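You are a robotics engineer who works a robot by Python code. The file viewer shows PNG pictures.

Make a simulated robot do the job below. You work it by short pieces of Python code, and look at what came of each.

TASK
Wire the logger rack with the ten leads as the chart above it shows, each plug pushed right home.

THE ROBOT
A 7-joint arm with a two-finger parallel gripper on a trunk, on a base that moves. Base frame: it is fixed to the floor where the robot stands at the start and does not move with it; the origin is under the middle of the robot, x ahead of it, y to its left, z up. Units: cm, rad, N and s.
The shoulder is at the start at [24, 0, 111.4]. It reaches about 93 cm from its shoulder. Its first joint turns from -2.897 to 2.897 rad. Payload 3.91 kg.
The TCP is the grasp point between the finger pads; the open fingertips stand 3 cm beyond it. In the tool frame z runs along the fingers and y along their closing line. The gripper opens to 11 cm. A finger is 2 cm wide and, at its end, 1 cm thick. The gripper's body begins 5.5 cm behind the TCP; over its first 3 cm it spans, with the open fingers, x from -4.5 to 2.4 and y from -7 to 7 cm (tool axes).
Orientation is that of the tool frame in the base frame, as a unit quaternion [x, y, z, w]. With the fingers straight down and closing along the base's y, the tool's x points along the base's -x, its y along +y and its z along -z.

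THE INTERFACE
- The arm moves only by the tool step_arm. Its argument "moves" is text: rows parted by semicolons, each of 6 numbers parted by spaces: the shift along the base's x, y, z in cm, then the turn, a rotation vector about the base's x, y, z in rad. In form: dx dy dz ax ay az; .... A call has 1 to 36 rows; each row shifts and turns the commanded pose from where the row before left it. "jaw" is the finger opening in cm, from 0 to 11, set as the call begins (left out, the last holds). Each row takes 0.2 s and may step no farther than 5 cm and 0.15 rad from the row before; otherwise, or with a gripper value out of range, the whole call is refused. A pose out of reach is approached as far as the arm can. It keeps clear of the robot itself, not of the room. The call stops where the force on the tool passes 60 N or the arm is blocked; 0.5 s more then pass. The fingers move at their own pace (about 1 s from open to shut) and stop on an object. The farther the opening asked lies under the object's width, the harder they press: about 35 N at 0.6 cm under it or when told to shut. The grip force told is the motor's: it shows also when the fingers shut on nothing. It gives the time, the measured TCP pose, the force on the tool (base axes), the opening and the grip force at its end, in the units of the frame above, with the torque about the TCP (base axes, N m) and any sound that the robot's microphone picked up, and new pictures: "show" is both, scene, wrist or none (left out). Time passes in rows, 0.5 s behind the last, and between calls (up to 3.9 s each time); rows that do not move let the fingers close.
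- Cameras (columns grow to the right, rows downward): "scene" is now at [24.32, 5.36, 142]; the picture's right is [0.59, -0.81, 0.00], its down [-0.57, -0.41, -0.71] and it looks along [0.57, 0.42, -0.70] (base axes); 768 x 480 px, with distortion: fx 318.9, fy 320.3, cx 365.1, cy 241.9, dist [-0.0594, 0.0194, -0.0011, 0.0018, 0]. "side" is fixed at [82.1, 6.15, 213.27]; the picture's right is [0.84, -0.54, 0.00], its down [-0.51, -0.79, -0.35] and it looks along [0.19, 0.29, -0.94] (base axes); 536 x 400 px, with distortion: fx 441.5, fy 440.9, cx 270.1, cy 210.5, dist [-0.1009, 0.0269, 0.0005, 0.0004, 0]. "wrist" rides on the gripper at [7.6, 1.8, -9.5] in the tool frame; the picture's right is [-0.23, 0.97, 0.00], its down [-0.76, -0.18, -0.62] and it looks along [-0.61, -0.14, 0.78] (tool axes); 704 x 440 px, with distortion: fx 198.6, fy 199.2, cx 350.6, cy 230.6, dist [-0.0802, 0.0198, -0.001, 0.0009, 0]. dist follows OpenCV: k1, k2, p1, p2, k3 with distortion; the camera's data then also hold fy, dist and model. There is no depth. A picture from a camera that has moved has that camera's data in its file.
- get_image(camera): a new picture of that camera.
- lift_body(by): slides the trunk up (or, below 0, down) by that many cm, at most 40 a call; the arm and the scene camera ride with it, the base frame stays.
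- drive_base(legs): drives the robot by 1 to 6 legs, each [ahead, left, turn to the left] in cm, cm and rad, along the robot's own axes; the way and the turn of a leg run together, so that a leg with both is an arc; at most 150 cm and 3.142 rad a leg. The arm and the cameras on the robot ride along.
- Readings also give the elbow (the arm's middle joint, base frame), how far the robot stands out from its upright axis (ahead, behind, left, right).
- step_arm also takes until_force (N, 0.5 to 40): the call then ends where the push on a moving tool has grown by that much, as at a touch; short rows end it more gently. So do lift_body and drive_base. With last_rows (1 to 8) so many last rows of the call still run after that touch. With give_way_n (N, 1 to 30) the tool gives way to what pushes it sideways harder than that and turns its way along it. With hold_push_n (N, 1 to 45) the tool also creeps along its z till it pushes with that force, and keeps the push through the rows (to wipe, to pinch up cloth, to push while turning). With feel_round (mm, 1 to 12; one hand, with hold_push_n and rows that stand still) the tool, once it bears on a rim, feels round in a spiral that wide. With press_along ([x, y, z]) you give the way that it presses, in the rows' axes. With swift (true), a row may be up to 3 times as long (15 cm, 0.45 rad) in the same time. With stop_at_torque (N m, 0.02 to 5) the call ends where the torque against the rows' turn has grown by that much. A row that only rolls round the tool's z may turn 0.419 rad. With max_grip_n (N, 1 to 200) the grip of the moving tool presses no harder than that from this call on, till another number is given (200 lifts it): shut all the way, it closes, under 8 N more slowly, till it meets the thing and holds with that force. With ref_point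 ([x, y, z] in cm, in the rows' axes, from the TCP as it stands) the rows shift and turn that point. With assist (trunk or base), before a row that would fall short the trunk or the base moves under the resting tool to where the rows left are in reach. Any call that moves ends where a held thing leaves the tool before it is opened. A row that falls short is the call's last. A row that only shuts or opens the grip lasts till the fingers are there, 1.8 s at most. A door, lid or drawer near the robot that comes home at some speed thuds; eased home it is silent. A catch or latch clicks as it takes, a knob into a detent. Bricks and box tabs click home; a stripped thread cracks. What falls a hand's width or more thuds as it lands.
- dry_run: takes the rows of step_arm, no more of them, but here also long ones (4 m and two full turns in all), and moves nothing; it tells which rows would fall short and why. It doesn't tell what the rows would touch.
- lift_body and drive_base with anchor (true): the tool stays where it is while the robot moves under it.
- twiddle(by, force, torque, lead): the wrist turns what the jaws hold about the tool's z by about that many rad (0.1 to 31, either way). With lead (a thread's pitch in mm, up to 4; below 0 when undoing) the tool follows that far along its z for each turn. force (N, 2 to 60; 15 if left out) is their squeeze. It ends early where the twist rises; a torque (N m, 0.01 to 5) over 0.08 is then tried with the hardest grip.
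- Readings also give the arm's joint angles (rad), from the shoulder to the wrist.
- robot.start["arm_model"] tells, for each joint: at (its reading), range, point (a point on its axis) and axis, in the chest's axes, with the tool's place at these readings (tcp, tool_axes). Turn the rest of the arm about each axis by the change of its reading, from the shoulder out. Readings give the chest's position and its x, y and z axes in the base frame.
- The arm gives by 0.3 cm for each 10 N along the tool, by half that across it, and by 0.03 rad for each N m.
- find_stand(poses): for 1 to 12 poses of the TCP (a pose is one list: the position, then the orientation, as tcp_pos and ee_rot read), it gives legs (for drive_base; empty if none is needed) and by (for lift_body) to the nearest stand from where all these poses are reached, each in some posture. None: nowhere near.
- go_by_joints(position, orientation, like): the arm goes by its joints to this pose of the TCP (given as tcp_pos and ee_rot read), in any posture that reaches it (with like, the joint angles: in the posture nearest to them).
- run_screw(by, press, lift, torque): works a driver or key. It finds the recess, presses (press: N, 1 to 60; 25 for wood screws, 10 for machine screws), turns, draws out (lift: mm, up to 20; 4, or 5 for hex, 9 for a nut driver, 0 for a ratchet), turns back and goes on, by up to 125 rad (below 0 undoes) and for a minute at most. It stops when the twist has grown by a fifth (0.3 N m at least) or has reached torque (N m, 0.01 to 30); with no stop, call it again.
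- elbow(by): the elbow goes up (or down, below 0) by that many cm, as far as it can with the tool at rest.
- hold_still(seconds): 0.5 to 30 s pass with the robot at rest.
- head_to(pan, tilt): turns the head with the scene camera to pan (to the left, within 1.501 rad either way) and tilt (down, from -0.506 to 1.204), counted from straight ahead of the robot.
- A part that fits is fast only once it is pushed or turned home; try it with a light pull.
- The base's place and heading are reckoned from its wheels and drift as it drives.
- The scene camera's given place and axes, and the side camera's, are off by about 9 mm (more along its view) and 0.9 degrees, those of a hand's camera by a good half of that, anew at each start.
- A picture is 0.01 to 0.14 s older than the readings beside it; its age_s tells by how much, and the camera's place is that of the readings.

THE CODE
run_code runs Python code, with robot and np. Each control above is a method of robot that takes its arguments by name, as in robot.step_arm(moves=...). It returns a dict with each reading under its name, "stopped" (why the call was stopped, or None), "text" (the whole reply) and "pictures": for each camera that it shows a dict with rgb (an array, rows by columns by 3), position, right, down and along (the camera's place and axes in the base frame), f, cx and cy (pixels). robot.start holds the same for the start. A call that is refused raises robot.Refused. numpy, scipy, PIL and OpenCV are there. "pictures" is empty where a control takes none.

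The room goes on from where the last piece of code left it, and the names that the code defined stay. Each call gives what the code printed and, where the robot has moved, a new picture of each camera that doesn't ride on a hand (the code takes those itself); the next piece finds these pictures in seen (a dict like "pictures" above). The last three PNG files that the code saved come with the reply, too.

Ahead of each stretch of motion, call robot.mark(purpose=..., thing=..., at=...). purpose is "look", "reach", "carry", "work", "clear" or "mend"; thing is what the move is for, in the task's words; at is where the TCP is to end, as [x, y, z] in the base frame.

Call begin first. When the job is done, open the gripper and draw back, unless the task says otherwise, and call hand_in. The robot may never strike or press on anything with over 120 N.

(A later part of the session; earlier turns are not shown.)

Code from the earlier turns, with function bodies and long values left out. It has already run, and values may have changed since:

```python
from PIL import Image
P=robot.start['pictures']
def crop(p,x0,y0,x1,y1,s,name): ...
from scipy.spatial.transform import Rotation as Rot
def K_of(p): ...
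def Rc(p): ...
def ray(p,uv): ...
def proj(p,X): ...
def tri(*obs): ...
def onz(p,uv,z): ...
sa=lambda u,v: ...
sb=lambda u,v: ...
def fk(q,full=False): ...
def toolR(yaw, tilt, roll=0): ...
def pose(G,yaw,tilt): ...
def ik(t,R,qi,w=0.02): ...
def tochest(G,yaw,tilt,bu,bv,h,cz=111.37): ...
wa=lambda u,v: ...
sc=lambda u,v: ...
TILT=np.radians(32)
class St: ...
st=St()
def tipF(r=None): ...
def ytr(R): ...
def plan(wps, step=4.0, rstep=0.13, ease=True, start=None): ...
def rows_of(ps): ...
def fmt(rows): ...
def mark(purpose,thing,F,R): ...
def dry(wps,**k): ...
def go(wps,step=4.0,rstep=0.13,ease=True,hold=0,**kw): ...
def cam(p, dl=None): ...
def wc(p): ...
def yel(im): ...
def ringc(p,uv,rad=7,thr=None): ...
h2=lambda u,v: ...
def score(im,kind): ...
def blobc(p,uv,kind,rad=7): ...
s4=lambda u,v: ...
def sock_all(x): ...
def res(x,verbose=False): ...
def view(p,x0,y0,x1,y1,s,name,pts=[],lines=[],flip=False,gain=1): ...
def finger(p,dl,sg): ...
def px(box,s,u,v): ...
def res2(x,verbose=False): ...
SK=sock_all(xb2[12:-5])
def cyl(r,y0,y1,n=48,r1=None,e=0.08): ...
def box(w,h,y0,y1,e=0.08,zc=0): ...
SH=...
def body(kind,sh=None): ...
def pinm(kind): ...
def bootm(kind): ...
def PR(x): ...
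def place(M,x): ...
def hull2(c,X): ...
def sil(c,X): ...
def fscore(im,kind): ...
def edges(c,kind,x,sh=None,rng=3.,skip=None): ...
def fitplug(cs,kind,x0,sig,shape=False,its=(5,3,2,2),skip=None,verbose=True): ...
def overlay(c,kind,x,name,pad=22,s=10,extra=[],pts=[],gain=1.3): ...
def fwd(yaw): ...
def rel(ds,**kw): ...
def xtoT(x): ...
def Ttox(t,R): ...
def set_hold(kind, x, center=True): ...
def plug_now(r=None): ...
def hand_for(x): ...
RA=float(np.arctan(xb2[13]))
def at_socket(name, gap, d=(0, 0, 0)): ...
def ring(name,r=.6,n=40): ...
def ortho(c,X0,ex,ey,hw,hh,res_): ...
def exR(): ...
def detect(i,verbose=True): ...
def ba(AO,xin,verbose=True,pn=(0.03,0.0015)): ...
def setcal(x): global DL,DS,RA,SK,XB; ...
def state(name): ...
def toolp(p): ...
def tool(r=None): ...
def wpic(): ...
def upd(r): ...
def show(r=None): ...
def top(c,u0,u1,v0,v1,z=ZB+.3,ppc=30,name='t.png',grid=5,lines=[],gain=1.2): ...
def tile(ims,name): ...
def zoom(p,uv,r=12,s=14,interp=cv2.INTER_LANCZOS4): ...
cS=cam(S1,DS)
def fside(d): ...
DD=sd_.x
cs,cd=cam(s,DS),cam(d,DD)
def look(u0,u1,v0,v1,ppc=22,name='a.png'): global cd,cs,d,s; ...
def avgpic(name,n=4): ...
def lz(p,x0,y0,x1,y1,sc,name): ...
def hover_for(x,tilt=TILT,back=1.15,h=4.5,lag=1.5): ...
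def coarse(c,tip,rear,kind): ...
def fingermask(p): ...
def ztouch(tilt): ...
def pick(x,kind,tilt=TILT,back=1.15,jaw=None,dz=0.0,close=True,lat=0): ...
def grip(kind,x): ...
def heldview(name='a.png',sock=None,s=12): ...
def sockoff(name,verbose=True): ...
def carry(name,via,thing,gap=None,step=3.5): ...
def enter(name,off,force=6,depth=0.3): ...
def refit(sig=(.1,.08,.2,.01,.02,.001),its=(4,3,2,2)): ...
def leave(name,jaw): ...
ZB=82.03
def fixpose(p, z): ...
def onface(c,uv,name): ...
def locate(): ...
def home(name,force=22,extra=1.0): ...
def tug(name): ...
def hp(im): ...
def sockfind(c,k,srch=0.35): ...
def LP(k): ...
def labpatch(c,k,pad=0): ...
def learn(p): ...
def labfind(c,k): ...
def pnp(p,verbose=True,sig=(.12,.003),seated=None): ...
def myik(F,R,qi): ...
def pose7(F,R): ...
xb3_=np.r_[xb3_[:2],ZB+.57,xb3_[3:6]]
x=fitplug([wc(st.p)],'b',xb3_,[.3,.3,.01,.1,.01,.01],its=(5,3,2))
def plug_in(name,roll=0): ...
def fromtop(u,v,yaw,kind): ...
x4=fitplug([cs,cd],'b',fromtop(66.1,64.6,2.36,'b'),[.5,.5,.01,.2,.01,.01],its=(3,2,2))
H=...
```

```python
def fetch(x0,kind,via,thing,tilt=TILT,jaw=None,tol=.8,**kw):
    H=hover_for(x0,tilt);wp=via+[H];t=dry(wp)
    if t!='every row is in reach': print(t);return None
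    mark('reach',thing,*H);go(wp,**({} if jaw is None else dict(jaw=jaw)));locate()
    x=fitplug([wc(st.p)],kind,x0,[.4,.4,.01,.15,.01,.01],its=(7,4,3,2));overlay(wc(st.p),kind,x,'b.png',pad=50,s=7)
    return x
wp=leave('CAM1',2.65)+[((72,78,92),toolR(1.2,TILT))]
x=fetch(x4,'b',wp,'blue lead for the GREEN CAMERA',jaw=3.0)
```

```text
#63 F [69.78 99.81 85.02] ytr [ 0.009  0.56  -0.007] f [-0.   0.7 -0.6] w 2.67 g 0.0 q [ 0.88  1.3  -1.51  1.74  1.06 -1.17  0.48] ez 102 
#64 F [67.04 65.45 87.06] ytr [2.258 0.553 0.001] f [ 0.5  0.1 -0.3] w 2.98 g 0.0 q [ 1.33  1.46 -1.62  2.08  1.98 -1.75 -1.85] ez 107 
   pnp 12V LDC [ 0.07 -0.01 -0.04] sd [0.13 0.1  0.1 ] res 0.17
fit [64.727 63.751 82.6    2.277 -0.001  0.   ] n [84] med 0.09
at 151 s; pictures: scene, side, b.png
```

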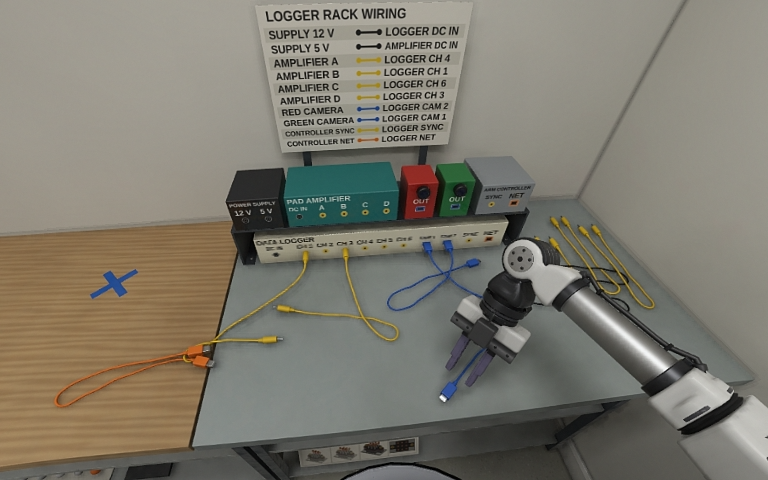

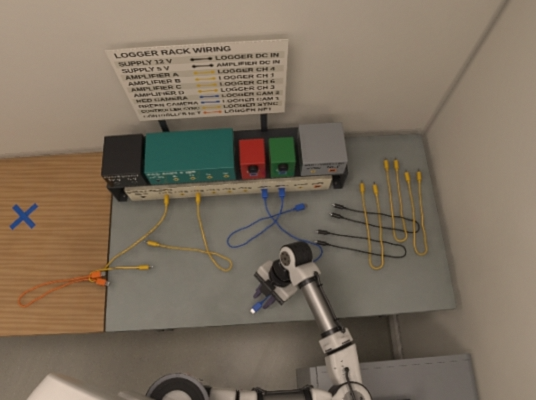

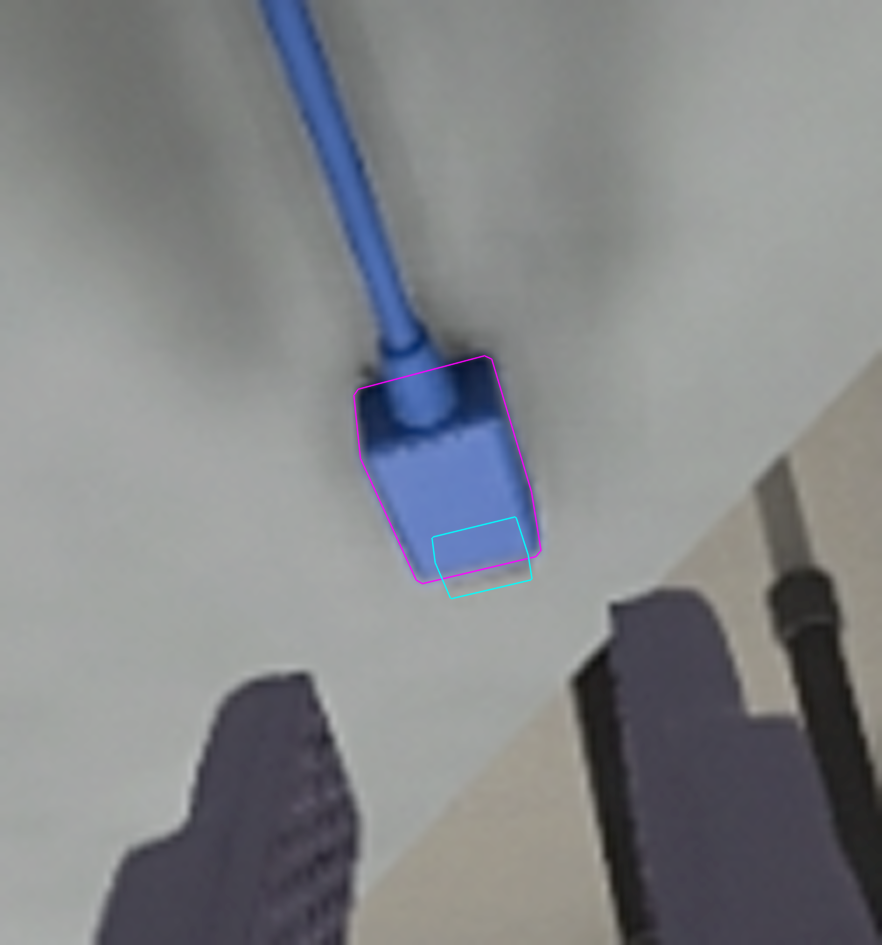

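```python
pick(x,'b')
ok=carry('GREEN',[(tipF()+[0,0,3],tool()[1]),((66,72,90),toolR(1.3,TILT)),((71,83,95),toolR(.45,TILT))],'blue lead',gap=4.5)
if ok:
    locate();refit();state('GREEN');heldview('a.png','GREEN');lz(st.p,0,0,704,440,2,'b.png');learn(st.p)
```

```text
#65 F [65.64 64.37 82.77] ytr [2.284 0.568 0.001] f [1.1 0.3 0. ] w 2.98 g 0.0 q [ 1.33  1.4  -1.72  2.09  1.88 -1.72 -1.87] ez 105 
#66 F [65.64 64.37 82.78] ytr [2.284 0.567 0.001] f [0.1 0.3 0.1] w 1.67 g 35.3 q [ 1.33  1.4  -1.72  2.09  1.88 -1.72 -1.87] ez 105 
   hold [ 0.    1.09 -0.18]
#67 F [75.52 95.47 96.34] ytr [0.008 0.561 0.005] f [ 0.9  0.7 -0.2] w 1.67 g 34.6 q [ 1.05  1.74 -1.57  1.8   1.52 -1.    0.41] ez 117 
   plug-socket: du 0.155 gap 4.458 dz -0.387 ang [-0.002 -0.007  0.005]
   pnp B C D RED SYNC NET CH2 ch3* CH4 ch4* CH5 ch5* CH6 ch6* cam1* LSYNC LNET lnet* [-0.2  -0.04  0.07] sd [0.01 0.01 0.01] res 0.17
   refit delta [ 0.054  0.01   0.204  0.002  0.016 -0.   ]
   plug-socket: du 0.006 gap 4.486 dz -0.115 ang [0.001 0.009 0.005]
at 159 s; pictures: scene, side, a.png, b.png
```

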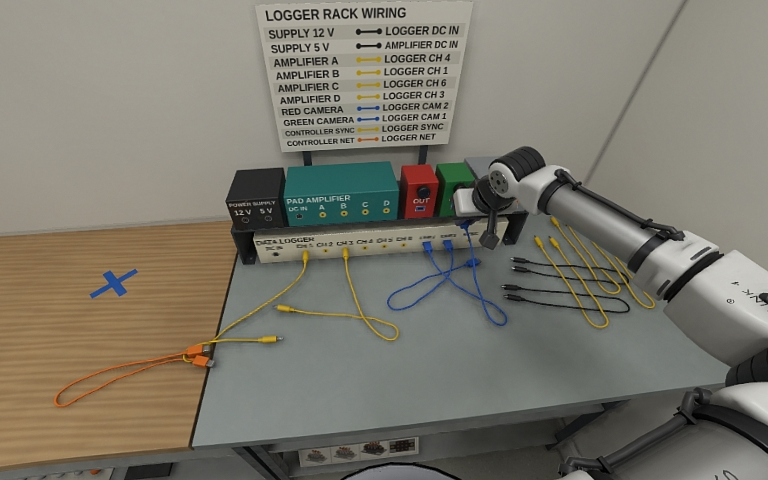

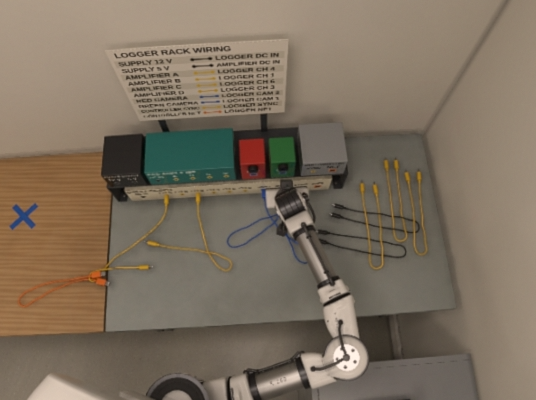

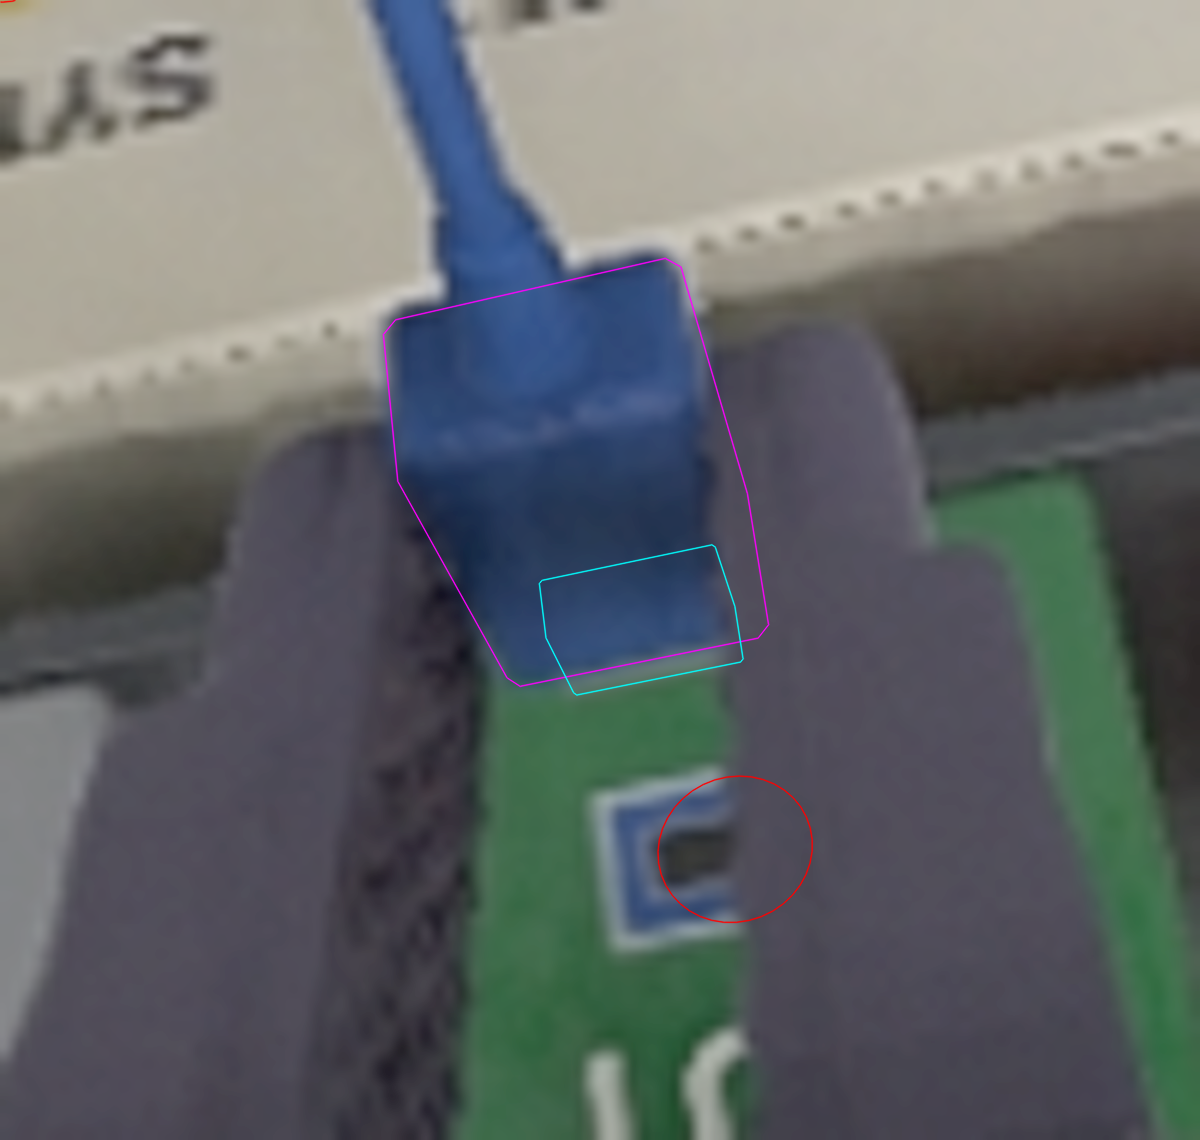

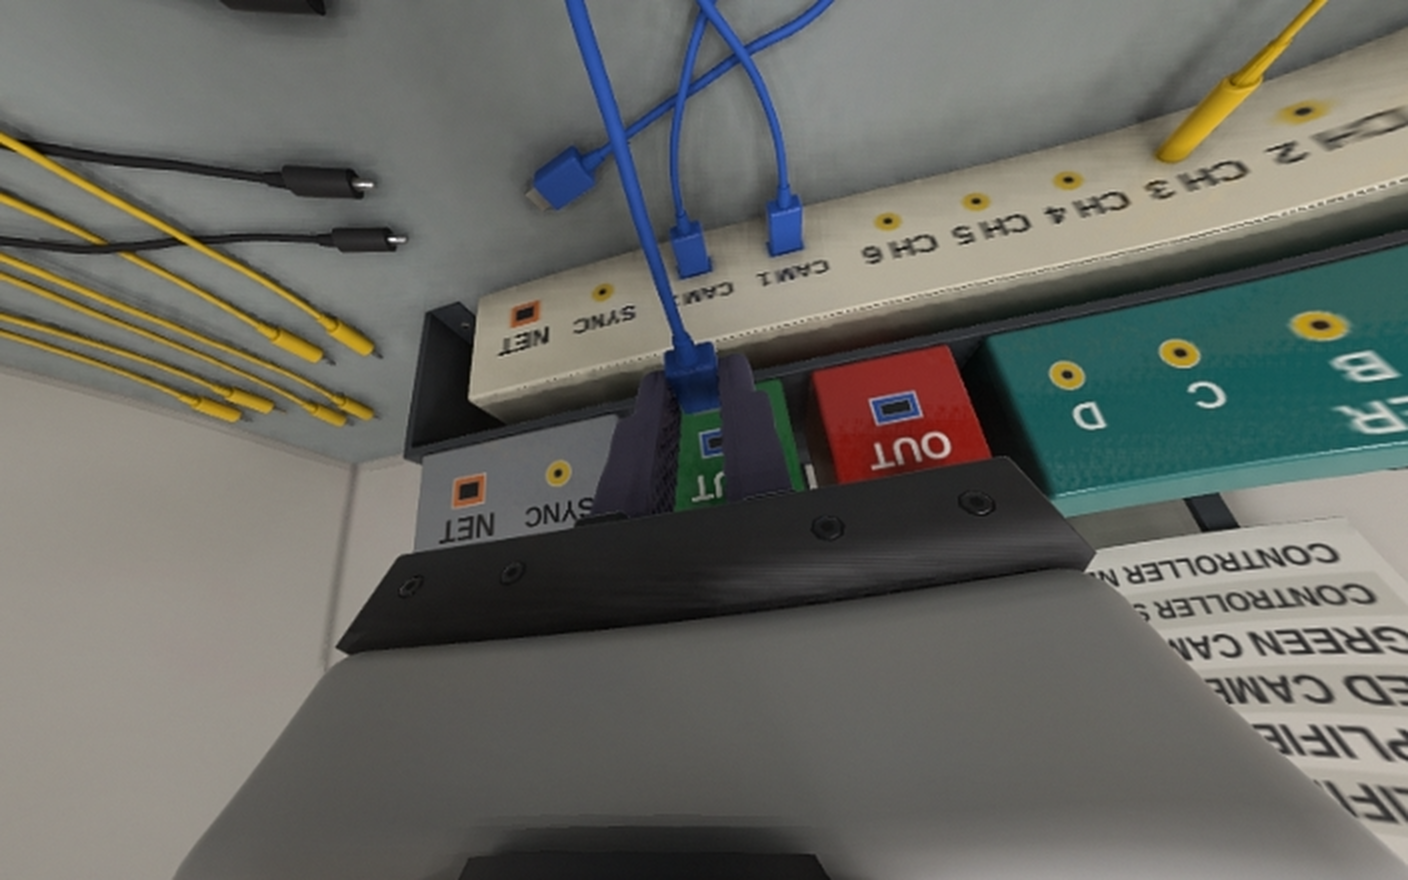

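```python
import inspect
print(state('GREEN'))
```

```text
   plug-socket: du 0.006 gap 4.486 dz -0.115 ang [0.001 0.009 0.005]
(np.float64(0.0064446488850335845), np.float64(4.48645561282679), np.float64(-0.11495310290771954))
at 159 s; pictures: none, as the robot has not moved
```

```python
F,R=hand_for(at_socket('GREEN',1.7));mark('carry','blue lead to GREEN',F,R)
rel([np.r_[(F-tipF())/2]]*2);locate();refit();state('GREEN');heldview('a.png','GREEN')
```

```text
#68 F [75.27 98.27 96.64] ytr [0.009 0.564 0.006] f [-0.2 -0.1 -0.5] w 1.67 g 34.9 q [ 0.98  1.74 -1.59  1.71  1.54 -1.    0.39] ez 117 
   pnp D RED SYNC NET ch3* CH4 ch4* CH5 ch5* CH6 ch6* cam1* LSYNC LNET lnet* [-0.02 -0.16 -0.03] sd [0.01 0.01 0.01] res 0.21
   refit delta [ 0.003 -0.047  0.028  0.001  0.028 -0.   ]
   plug-socket: du -0.034 gap 1.858 dz 0.118 ang [0.003 0.037 0.005]
at 160 s; pictures: scene, side, a.png
```

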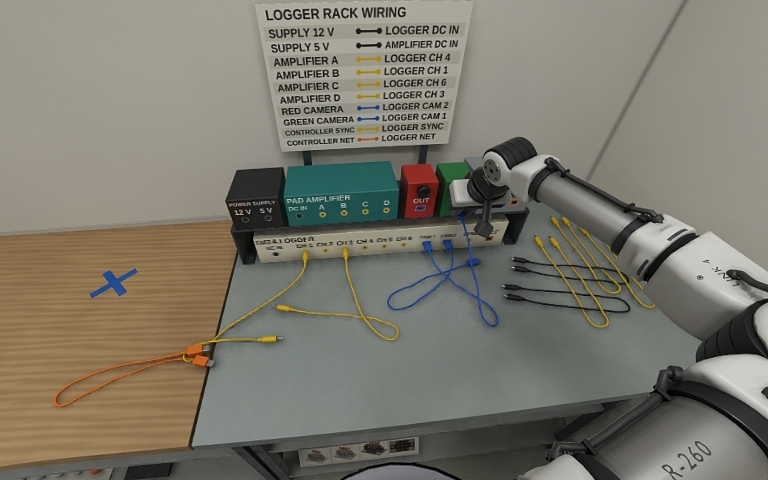

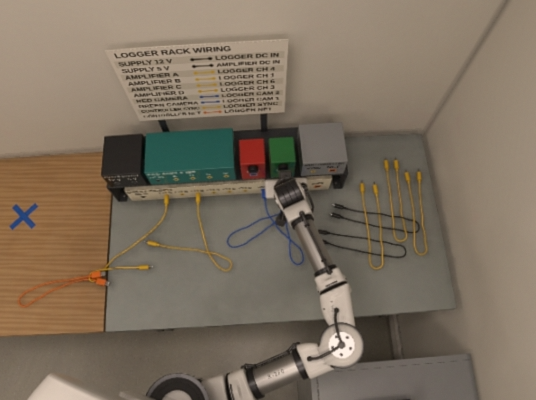

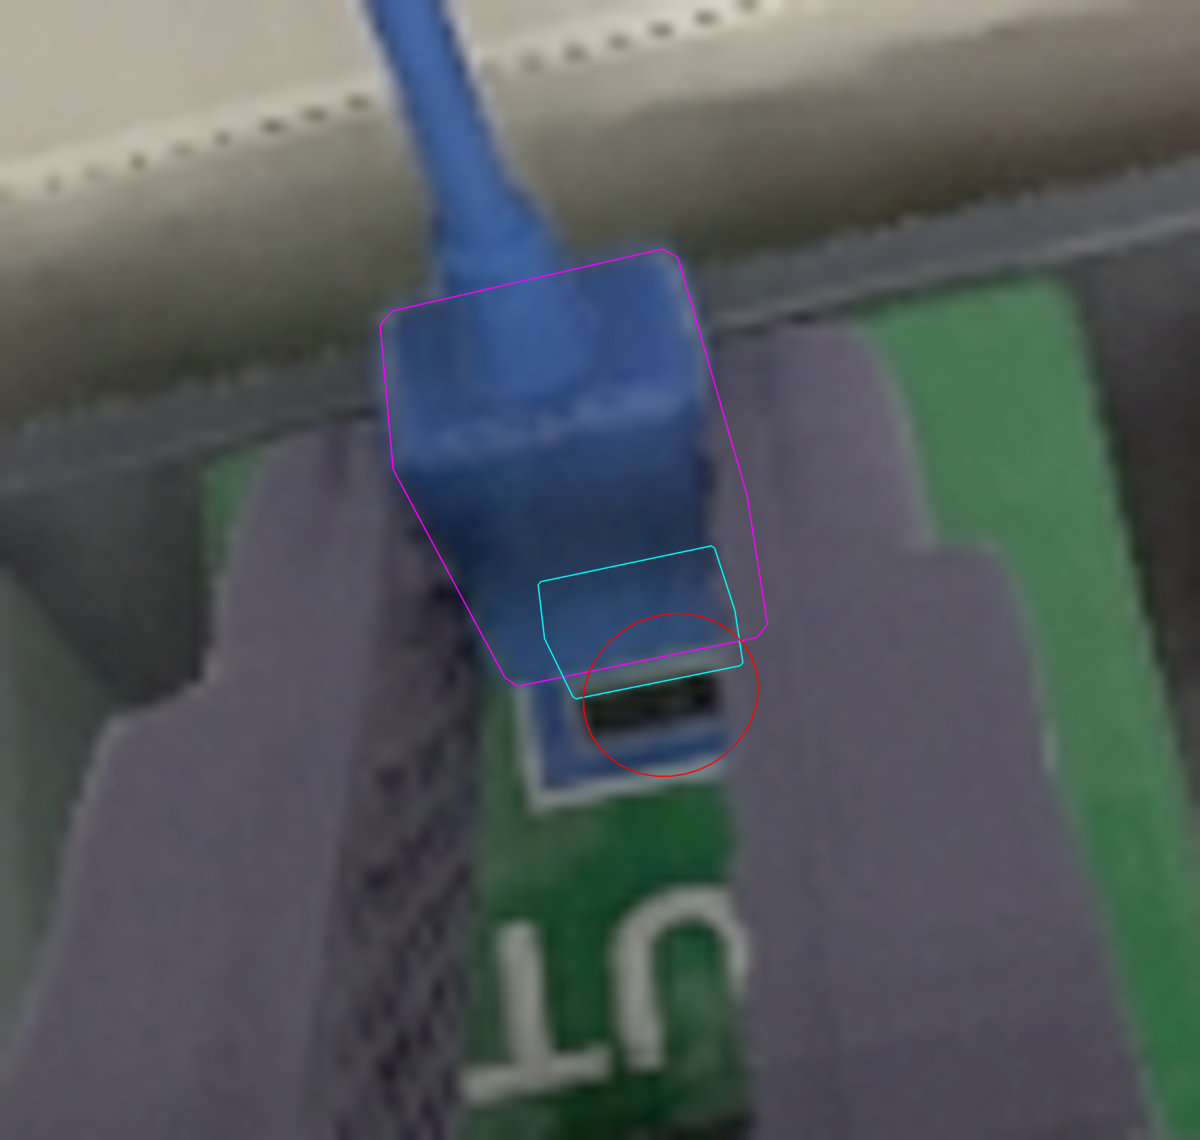

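```python
learn(st.p)
ok=plug_in('GREEN');print(ok);heldview('a.png','GREEN')
```

```text
plug-socket: du -0.034 gap 1.858 dz 0.118 ang [0.003 0.037 0.005]
#69 F [75.34 98.78 96.69] ytr [ 0.004  0.527 -0.004] f [-0.2 -0.1 -0.3] w 1.67 g 34.4 q [ 0.94  1.75 -1.59  1.67  1.56 -1.04  0.38] ez 118 
   pnp D d* RED red* SYNC NET net* ch3* CH4 ch4* CH5 ch5* CH6 ch6* cam1* LSYNC LNET lnet* [-0.07 -0.09 -0.08] sd [0.01 0.01 0.01] res 0.2
   plug-socket: du -0.004 gap 1.264 dz 0.075 ang [-0.001  0.002 -0.004]
#70 F [75.29 99.36 96.54] ytr [ 0.004  0.533 -0.006] f [0.3 1.9 1.2] w 1.67 g 35.0 q [ 0.93  1.74 -1.59  1.66  1.55 -1.04  0.38] ez 118 ['stopped in row 7: the force on the tool changed by as much a']
   pnp D d* RED red* SYNC NET net* CH4 ch4* CH5 ch5* CH6 ch6* cam1* LSYNC LNET lnet* [-0.03 -0.11 -0.  ] sd [0.01 0.01 0.01] res 0.2
   plug-socket: du -0.007 gap 0.706 dz 0.010 ang [-0.002  0.007 -0.005]
   on the rim
False
at 163 s; pictures: scene, side, a.png
```

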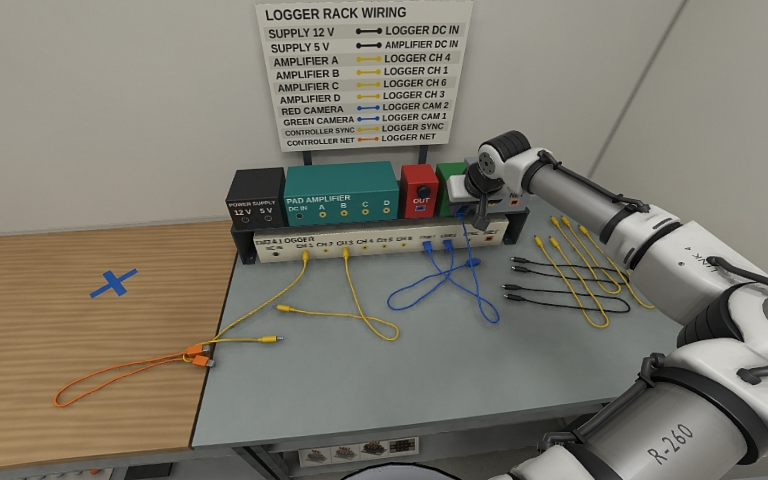

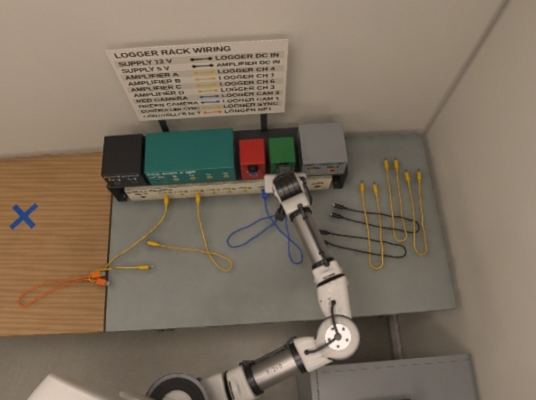

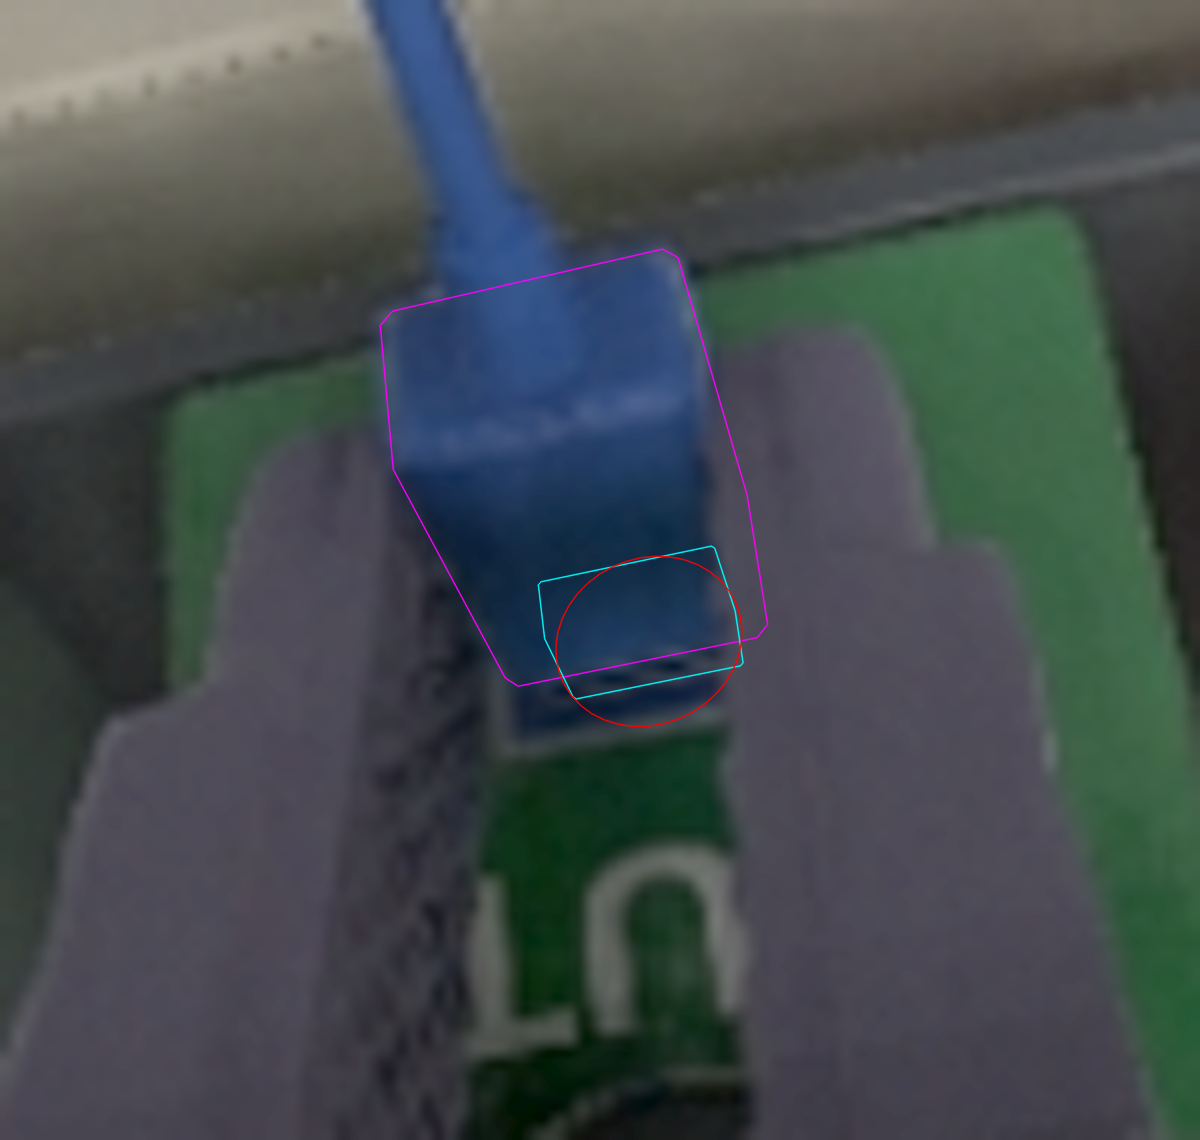

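```python
print(st.r['text'][:900])
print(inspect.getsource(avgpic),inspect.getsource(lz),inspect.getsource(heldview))
p=avgpic('wrist',8)
c=wc(st.p);q=proj(c,SK['GREEN'][None])[0];print(q)
lz(p,int(q[0])-18,int(q[1])-14,int(q[0])+18,int(q[1])+14,30,'a.png')
```

```text
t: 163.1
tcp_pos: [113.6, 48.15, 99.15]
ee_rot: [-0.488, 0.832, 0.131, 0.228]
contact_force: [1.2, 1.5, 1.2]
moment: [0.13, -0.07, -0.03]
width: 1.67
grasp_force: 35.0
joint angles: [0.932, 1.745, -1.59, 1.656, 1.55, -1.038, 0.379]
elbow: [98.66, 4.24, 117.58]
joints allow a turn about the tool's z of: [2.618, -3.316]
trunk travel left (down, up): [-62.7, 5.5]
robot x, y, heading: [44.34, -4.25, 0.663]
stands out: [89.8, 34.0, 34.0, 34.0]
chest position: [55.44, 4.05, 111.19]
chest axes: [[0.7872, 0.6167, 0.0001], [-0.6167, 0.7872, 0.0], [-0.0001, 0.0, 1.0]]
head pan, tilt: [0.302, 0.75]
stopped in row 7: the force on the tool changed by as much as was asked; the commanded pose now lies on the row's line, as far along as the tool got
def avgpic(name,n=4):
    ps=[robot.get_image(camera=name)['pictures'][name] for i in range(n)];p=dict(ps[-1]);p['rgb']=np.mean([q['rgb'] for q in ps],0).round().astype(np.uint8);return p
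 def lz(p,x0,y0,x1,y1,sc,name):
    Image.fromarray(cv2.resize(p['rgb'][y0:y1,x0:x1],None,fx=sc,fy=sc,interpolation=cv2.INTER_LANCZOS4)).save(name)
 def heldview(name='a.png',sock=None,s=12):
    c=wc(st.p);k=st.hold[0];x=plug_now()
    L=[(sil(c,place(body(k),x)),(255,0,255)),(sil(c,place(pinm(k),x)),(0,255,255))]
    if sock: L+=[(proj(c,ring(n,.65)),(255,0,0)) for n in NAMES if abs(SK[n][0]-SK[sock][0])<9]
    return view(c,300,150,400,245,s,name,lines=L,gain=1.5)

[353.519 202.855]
at 163 s; pictures: a.png
```

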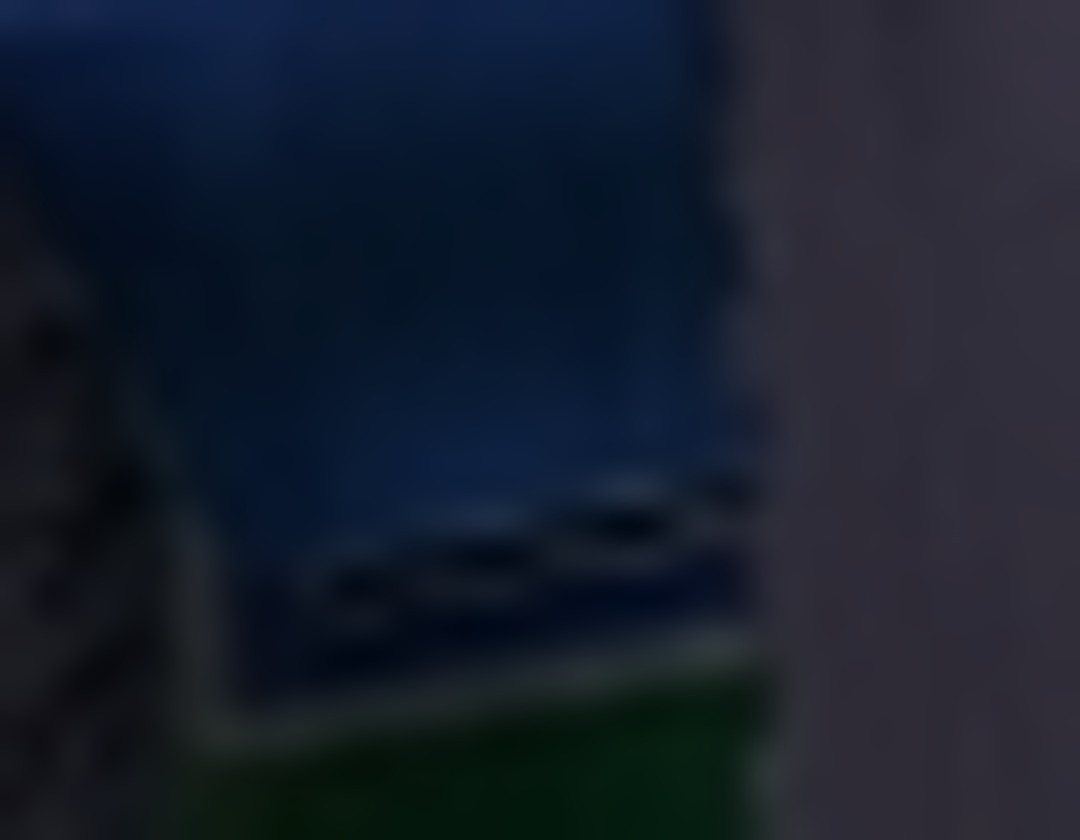

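```python
f=fwd(RA);F,R=hand_for(at_socket('GREEN',0));mark('work','plug into GREEN',F,R)
r=rel([.1*f+[0,0,.05]]+[.16*f]*9,until_force=22);print([l for l in r['text'].split('\n') if 'heard' in l]);locate();state('GREEN');heldview('a.png','GREEN')
```

```text
#71 F [75.31 99.76 96.66] ytr [ 0.007  0.51  -0.005] f [-0.4 -7.5  1.8] w 1.67 g 35.1 q [ 0.9   1.74 -1.58  1.61  1.57 -1.07  0.35] ez 117 ['heard: snap', 'stopped in row 10: the force on the tool changed by as much ']
['heard: snap']
   pnp D d* RED red* SYNC NET net* CH4 ch4* CH5 ch5* CH6 ch6* cam1* LSYNC LNET lnet* [-0.05  0.02 -0.06] sd [0.01 0.01 0.01] res 0.19
   plug-socket: du -0.004 gap 0.185 dz 0.046 ang [ 0.002 -0.015 -0.003]
at 166 s; pictures: scene, side, a.png
```

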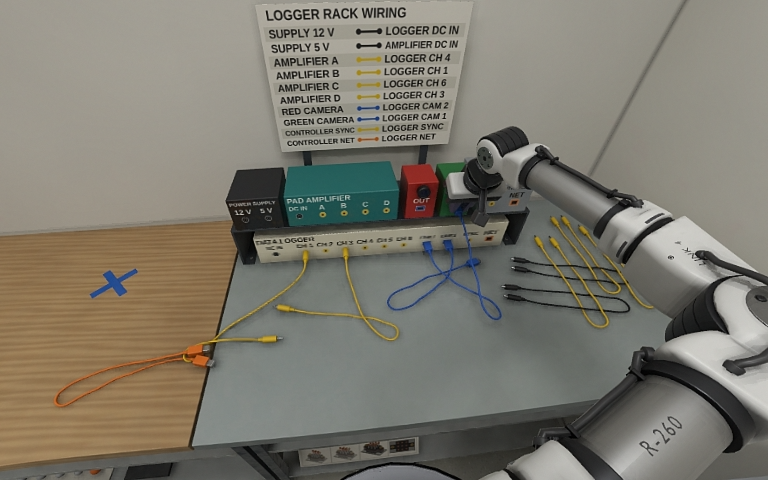

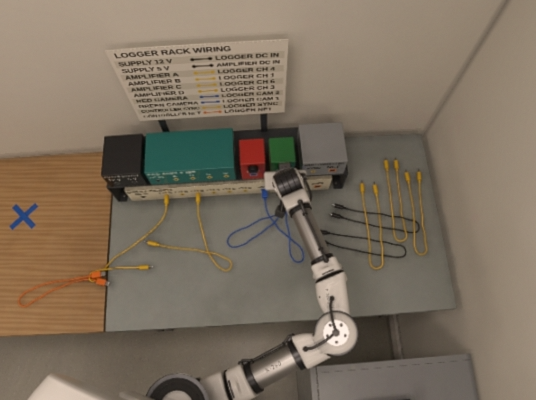

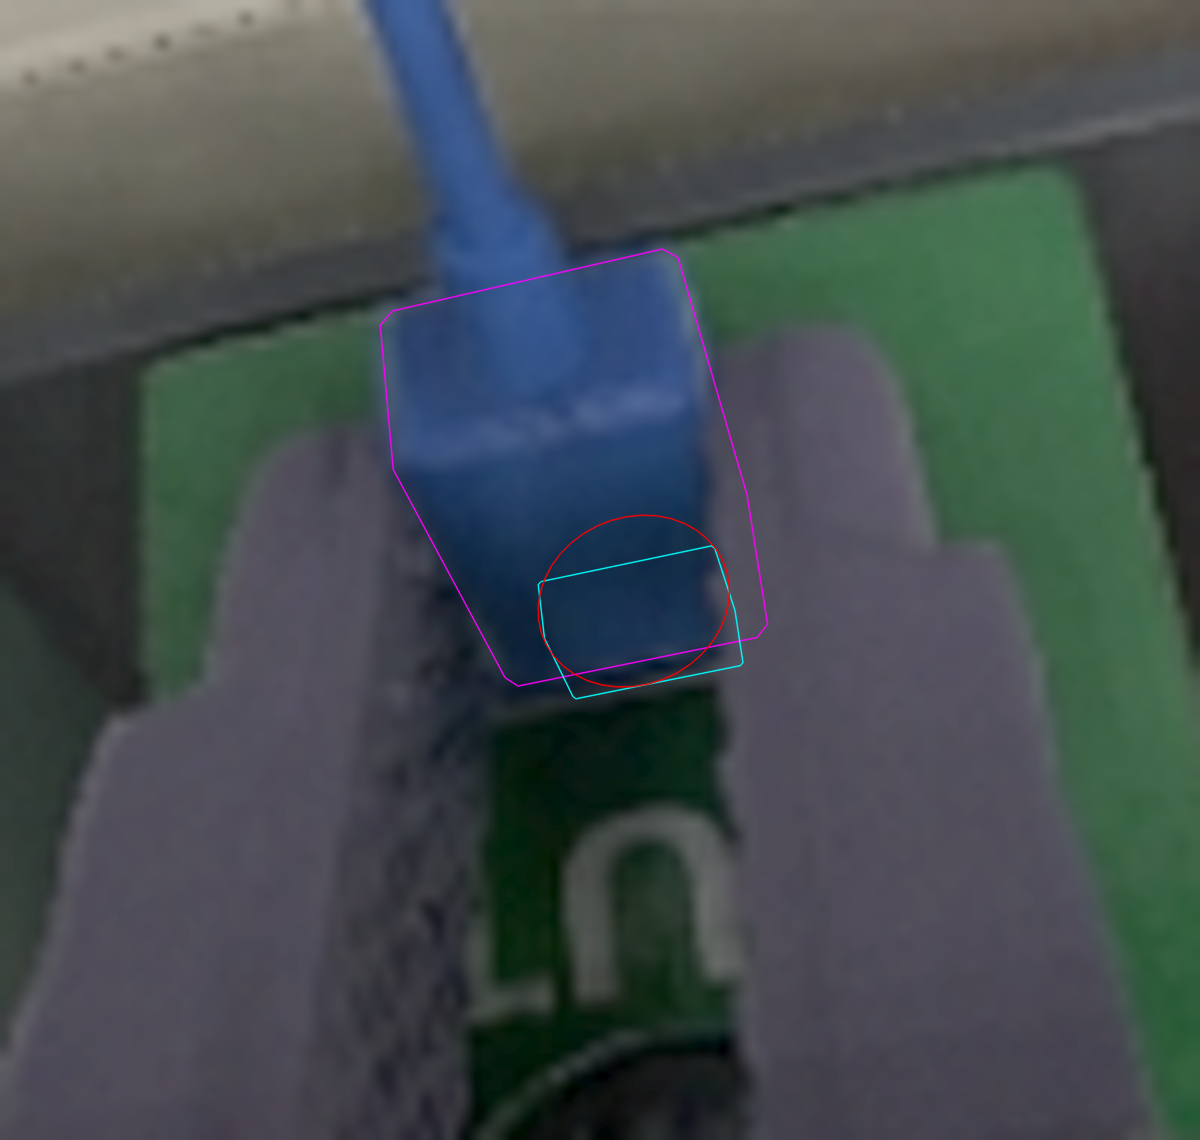

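```python
print(tug('GREEN'))
look(60,128,62,112,ppc=20,name='a.png')
top(cd,10,128,58,112,ppc=11,name='b.png')
```

```text
#72 F [75.33 99.82 96.6 ] ytr [ 0.007  0.527 -0.006] f [ 0.4  2.3 -0.3] w 1.67 g 34.8 q [ 0.92  1.74 -1.58  1.63  1.55 -1.05  0.36] ez 117 
   pnp d* RED red* SYNC NET net* CH4 ch4* CH5 ch5* CH6 ch6* cam1* LSYNC LNET lnet* [-0.07 -0.06 -0.04] sd [0.01 0.01 0.01] res 0.18
   plug-socket: du -0.005 gap 0.198 dz 0.033 ang [ 0.002  0.003 -0.005]
(np.float64(2.3), np.float64(0.2))
at 167 s; pictures: scene, side, a.png, b.png
```

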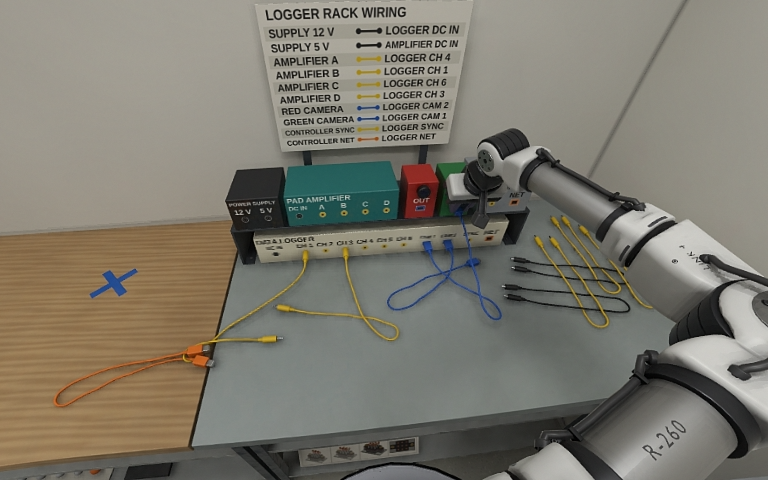

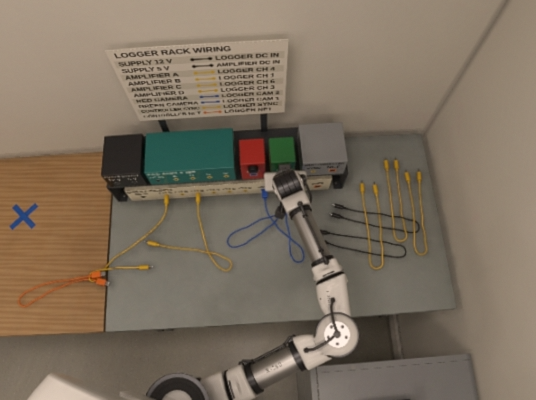

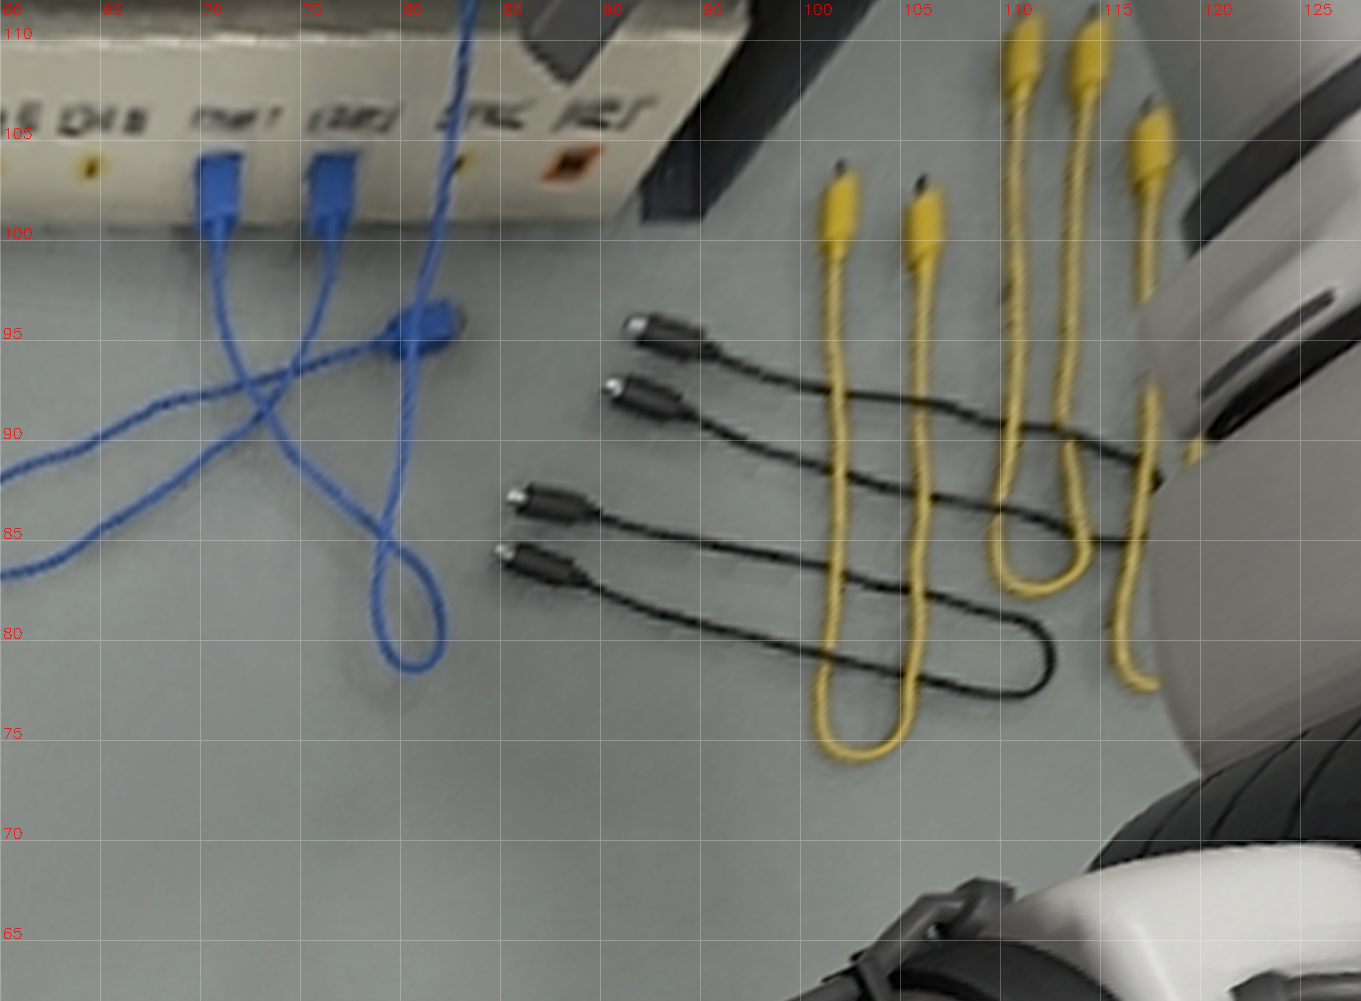

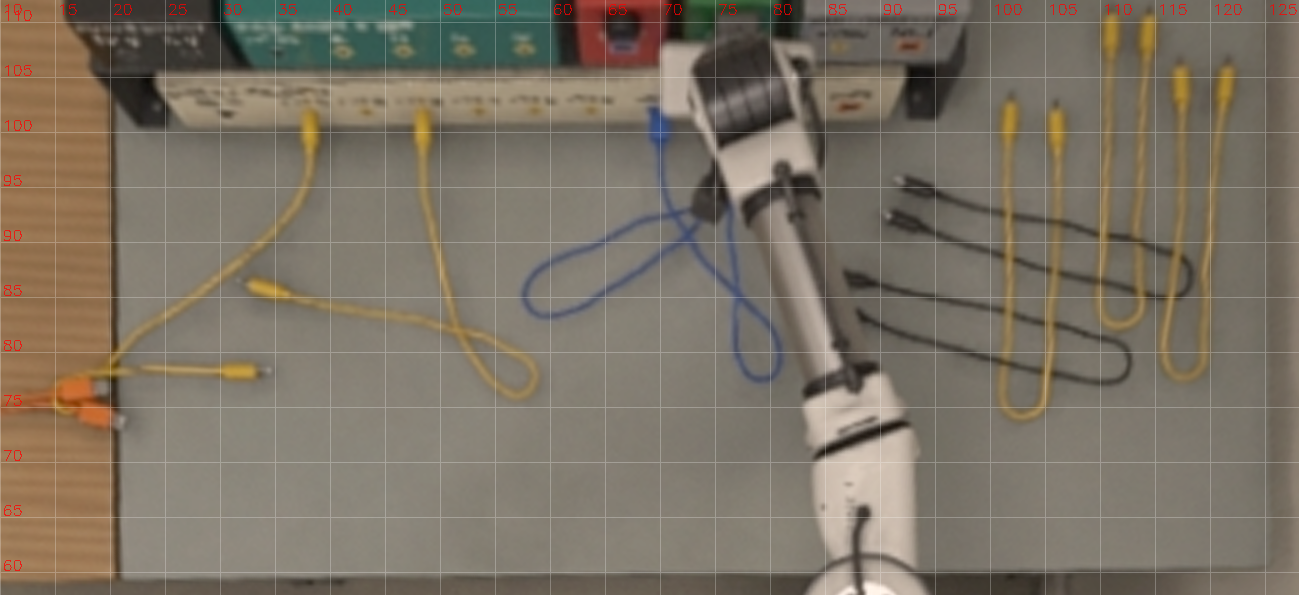

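```python
st.seated['GREEN']='b'
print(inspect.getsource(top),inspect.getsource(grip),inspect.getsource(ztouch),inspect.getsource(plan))
H=(np.array([102.3,74.2,86.5]),toolR(-1.5,np.radians(8)))
F0,R0=tipF(),tool()[1];f=fwd(RA)
wp=[(F0-1.0*f+[0,0,1.8],R0),(F0-6*f+[0,0,4.5],R0),(np.array([90,80,98.]),toolR(-.8,np.radians(18))),H]
print(dry(wp))
print(dry(wp+[(np.array([102,70,100.]),H[1]),(np.array([98,69,116.]),H[1])]))
```

```text
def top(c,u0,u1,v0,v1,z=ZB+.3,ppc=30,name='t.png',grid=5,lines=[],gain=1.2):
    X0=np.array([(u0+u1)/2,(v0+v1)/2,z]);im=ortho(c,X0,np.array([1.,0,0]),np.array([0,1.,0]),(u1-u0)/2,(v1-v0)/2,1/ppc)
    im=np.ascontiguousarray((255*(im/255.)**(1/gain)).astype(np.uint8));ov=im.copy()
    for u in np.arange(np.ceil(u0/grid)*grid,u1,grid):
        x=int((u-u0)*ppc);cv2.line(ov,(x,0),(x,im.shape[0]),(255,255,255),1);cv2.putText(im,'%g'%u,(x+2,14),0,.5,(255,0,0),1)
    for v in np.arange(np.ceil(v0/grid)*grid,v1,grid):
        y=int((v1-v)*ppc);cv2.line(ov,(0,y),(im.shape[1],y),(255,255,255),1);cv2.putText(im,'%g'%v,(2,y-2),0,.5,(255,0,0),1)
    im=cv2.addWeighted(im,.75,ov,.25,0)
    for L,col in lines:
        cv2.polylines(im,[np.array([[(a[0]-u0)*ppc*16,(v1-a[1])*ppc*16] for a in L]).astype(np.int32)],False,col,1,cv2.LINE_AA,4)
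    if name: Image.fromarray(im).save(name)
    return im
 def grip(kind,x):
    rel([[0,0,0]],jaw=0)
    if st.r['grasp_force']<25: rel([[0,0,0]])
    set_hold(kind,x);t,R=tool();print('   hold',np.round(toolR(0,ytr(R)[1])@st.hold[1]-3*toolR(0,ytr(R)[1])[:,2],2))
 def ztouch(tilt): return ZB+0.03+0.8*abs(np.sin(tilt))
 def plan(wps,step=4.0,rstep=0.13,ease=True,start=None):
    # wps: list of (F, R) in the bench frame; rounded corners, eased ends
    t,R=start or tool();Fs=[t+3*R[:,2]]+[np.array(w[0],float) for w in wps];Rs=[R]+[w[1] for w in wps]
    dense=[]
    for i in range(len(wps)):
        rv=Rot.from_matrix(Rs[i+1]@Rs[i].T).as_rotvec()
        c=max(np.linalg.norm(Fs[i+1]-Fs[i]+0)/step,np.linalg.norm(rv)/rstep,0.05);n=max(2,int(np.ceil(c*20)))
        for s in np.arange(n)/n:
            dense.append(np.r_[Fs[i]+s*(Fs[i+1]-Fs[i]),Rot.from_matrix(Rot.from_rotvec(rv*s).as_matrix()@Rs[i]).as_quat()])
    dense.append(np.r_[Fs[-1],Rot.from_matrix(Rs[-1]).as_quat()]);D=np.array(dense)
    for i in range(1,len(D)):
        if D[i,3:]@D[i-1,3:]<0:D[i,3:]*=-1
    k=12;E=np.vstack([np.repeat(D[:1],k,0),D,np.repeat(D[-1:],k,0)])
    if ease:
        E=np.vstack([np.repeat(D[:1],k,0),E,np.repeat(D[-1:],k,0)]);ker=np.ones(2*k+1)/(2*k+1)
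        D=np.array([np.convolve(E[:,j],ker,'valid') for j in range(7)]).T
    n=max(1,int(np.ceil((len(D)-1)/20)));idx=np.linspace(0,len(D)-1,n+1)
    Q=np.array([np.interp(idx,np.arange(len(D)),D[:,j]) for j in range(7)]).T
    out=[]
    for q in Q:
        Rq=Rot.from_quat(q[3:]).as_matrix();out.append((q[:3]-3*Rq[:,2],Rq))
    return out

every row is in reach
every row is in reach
at 167 s; pictures: scene, side
```

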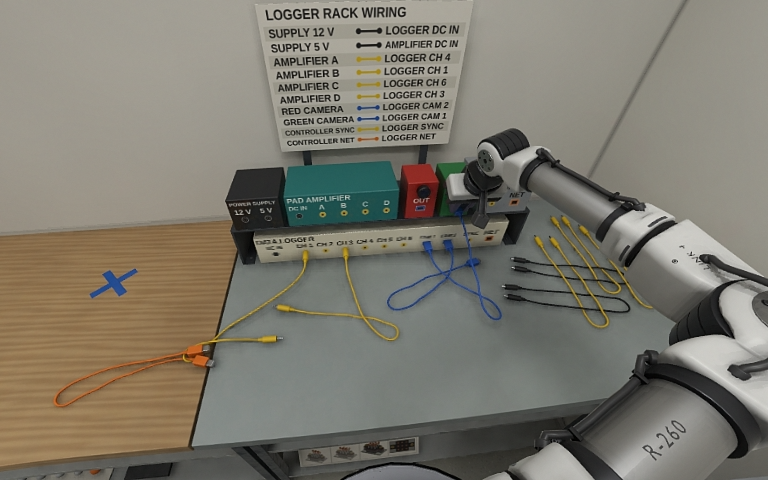

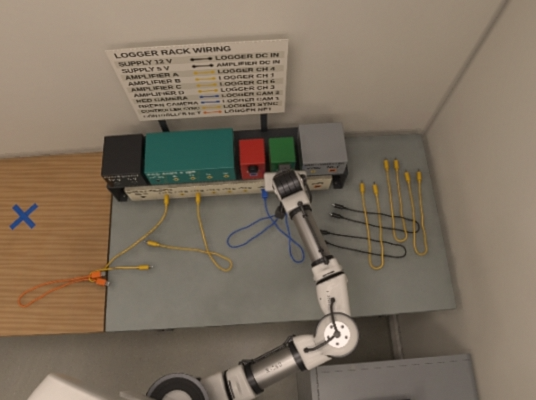

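```python
wp=leave('GREEN',2.6)+[(np.array([90,80,98.]),toolR(-.8,np.radians(18))),H]
mark('reach','yellow lead (its bend, to lift it out of the black ones)',*H);go(wp)
c=wc(st.p);top(c,94,114,67,87,z=ZB+.2,ppc=45,name='a.png',grid=1)
Image.fromarray(st.p['rgb']).resize((1408,880),Image.LANCZOS).save('b.png')
```

```text
#73 F [75.36 99.75 96.57] ytr [-0.001  0.528 -0.005] f [-0.2  1.2  0. ] w 2.6 g 0.0 q [ 0.92  1.74 -1.58  1.64  1.54 -1.05  0.38] ez 117 
#74 F [102.09  74.19  86.22] ytr [-1.497  0.139  0.005] f [-1.1 -0.1  0.2] w 2.6 g 0.1 q [ 1.26  1.72 -1.8   1.41  1.63 -1.32  1.25] ez 116
at 171 s; pictures: scene, side, a.png, b.png
```

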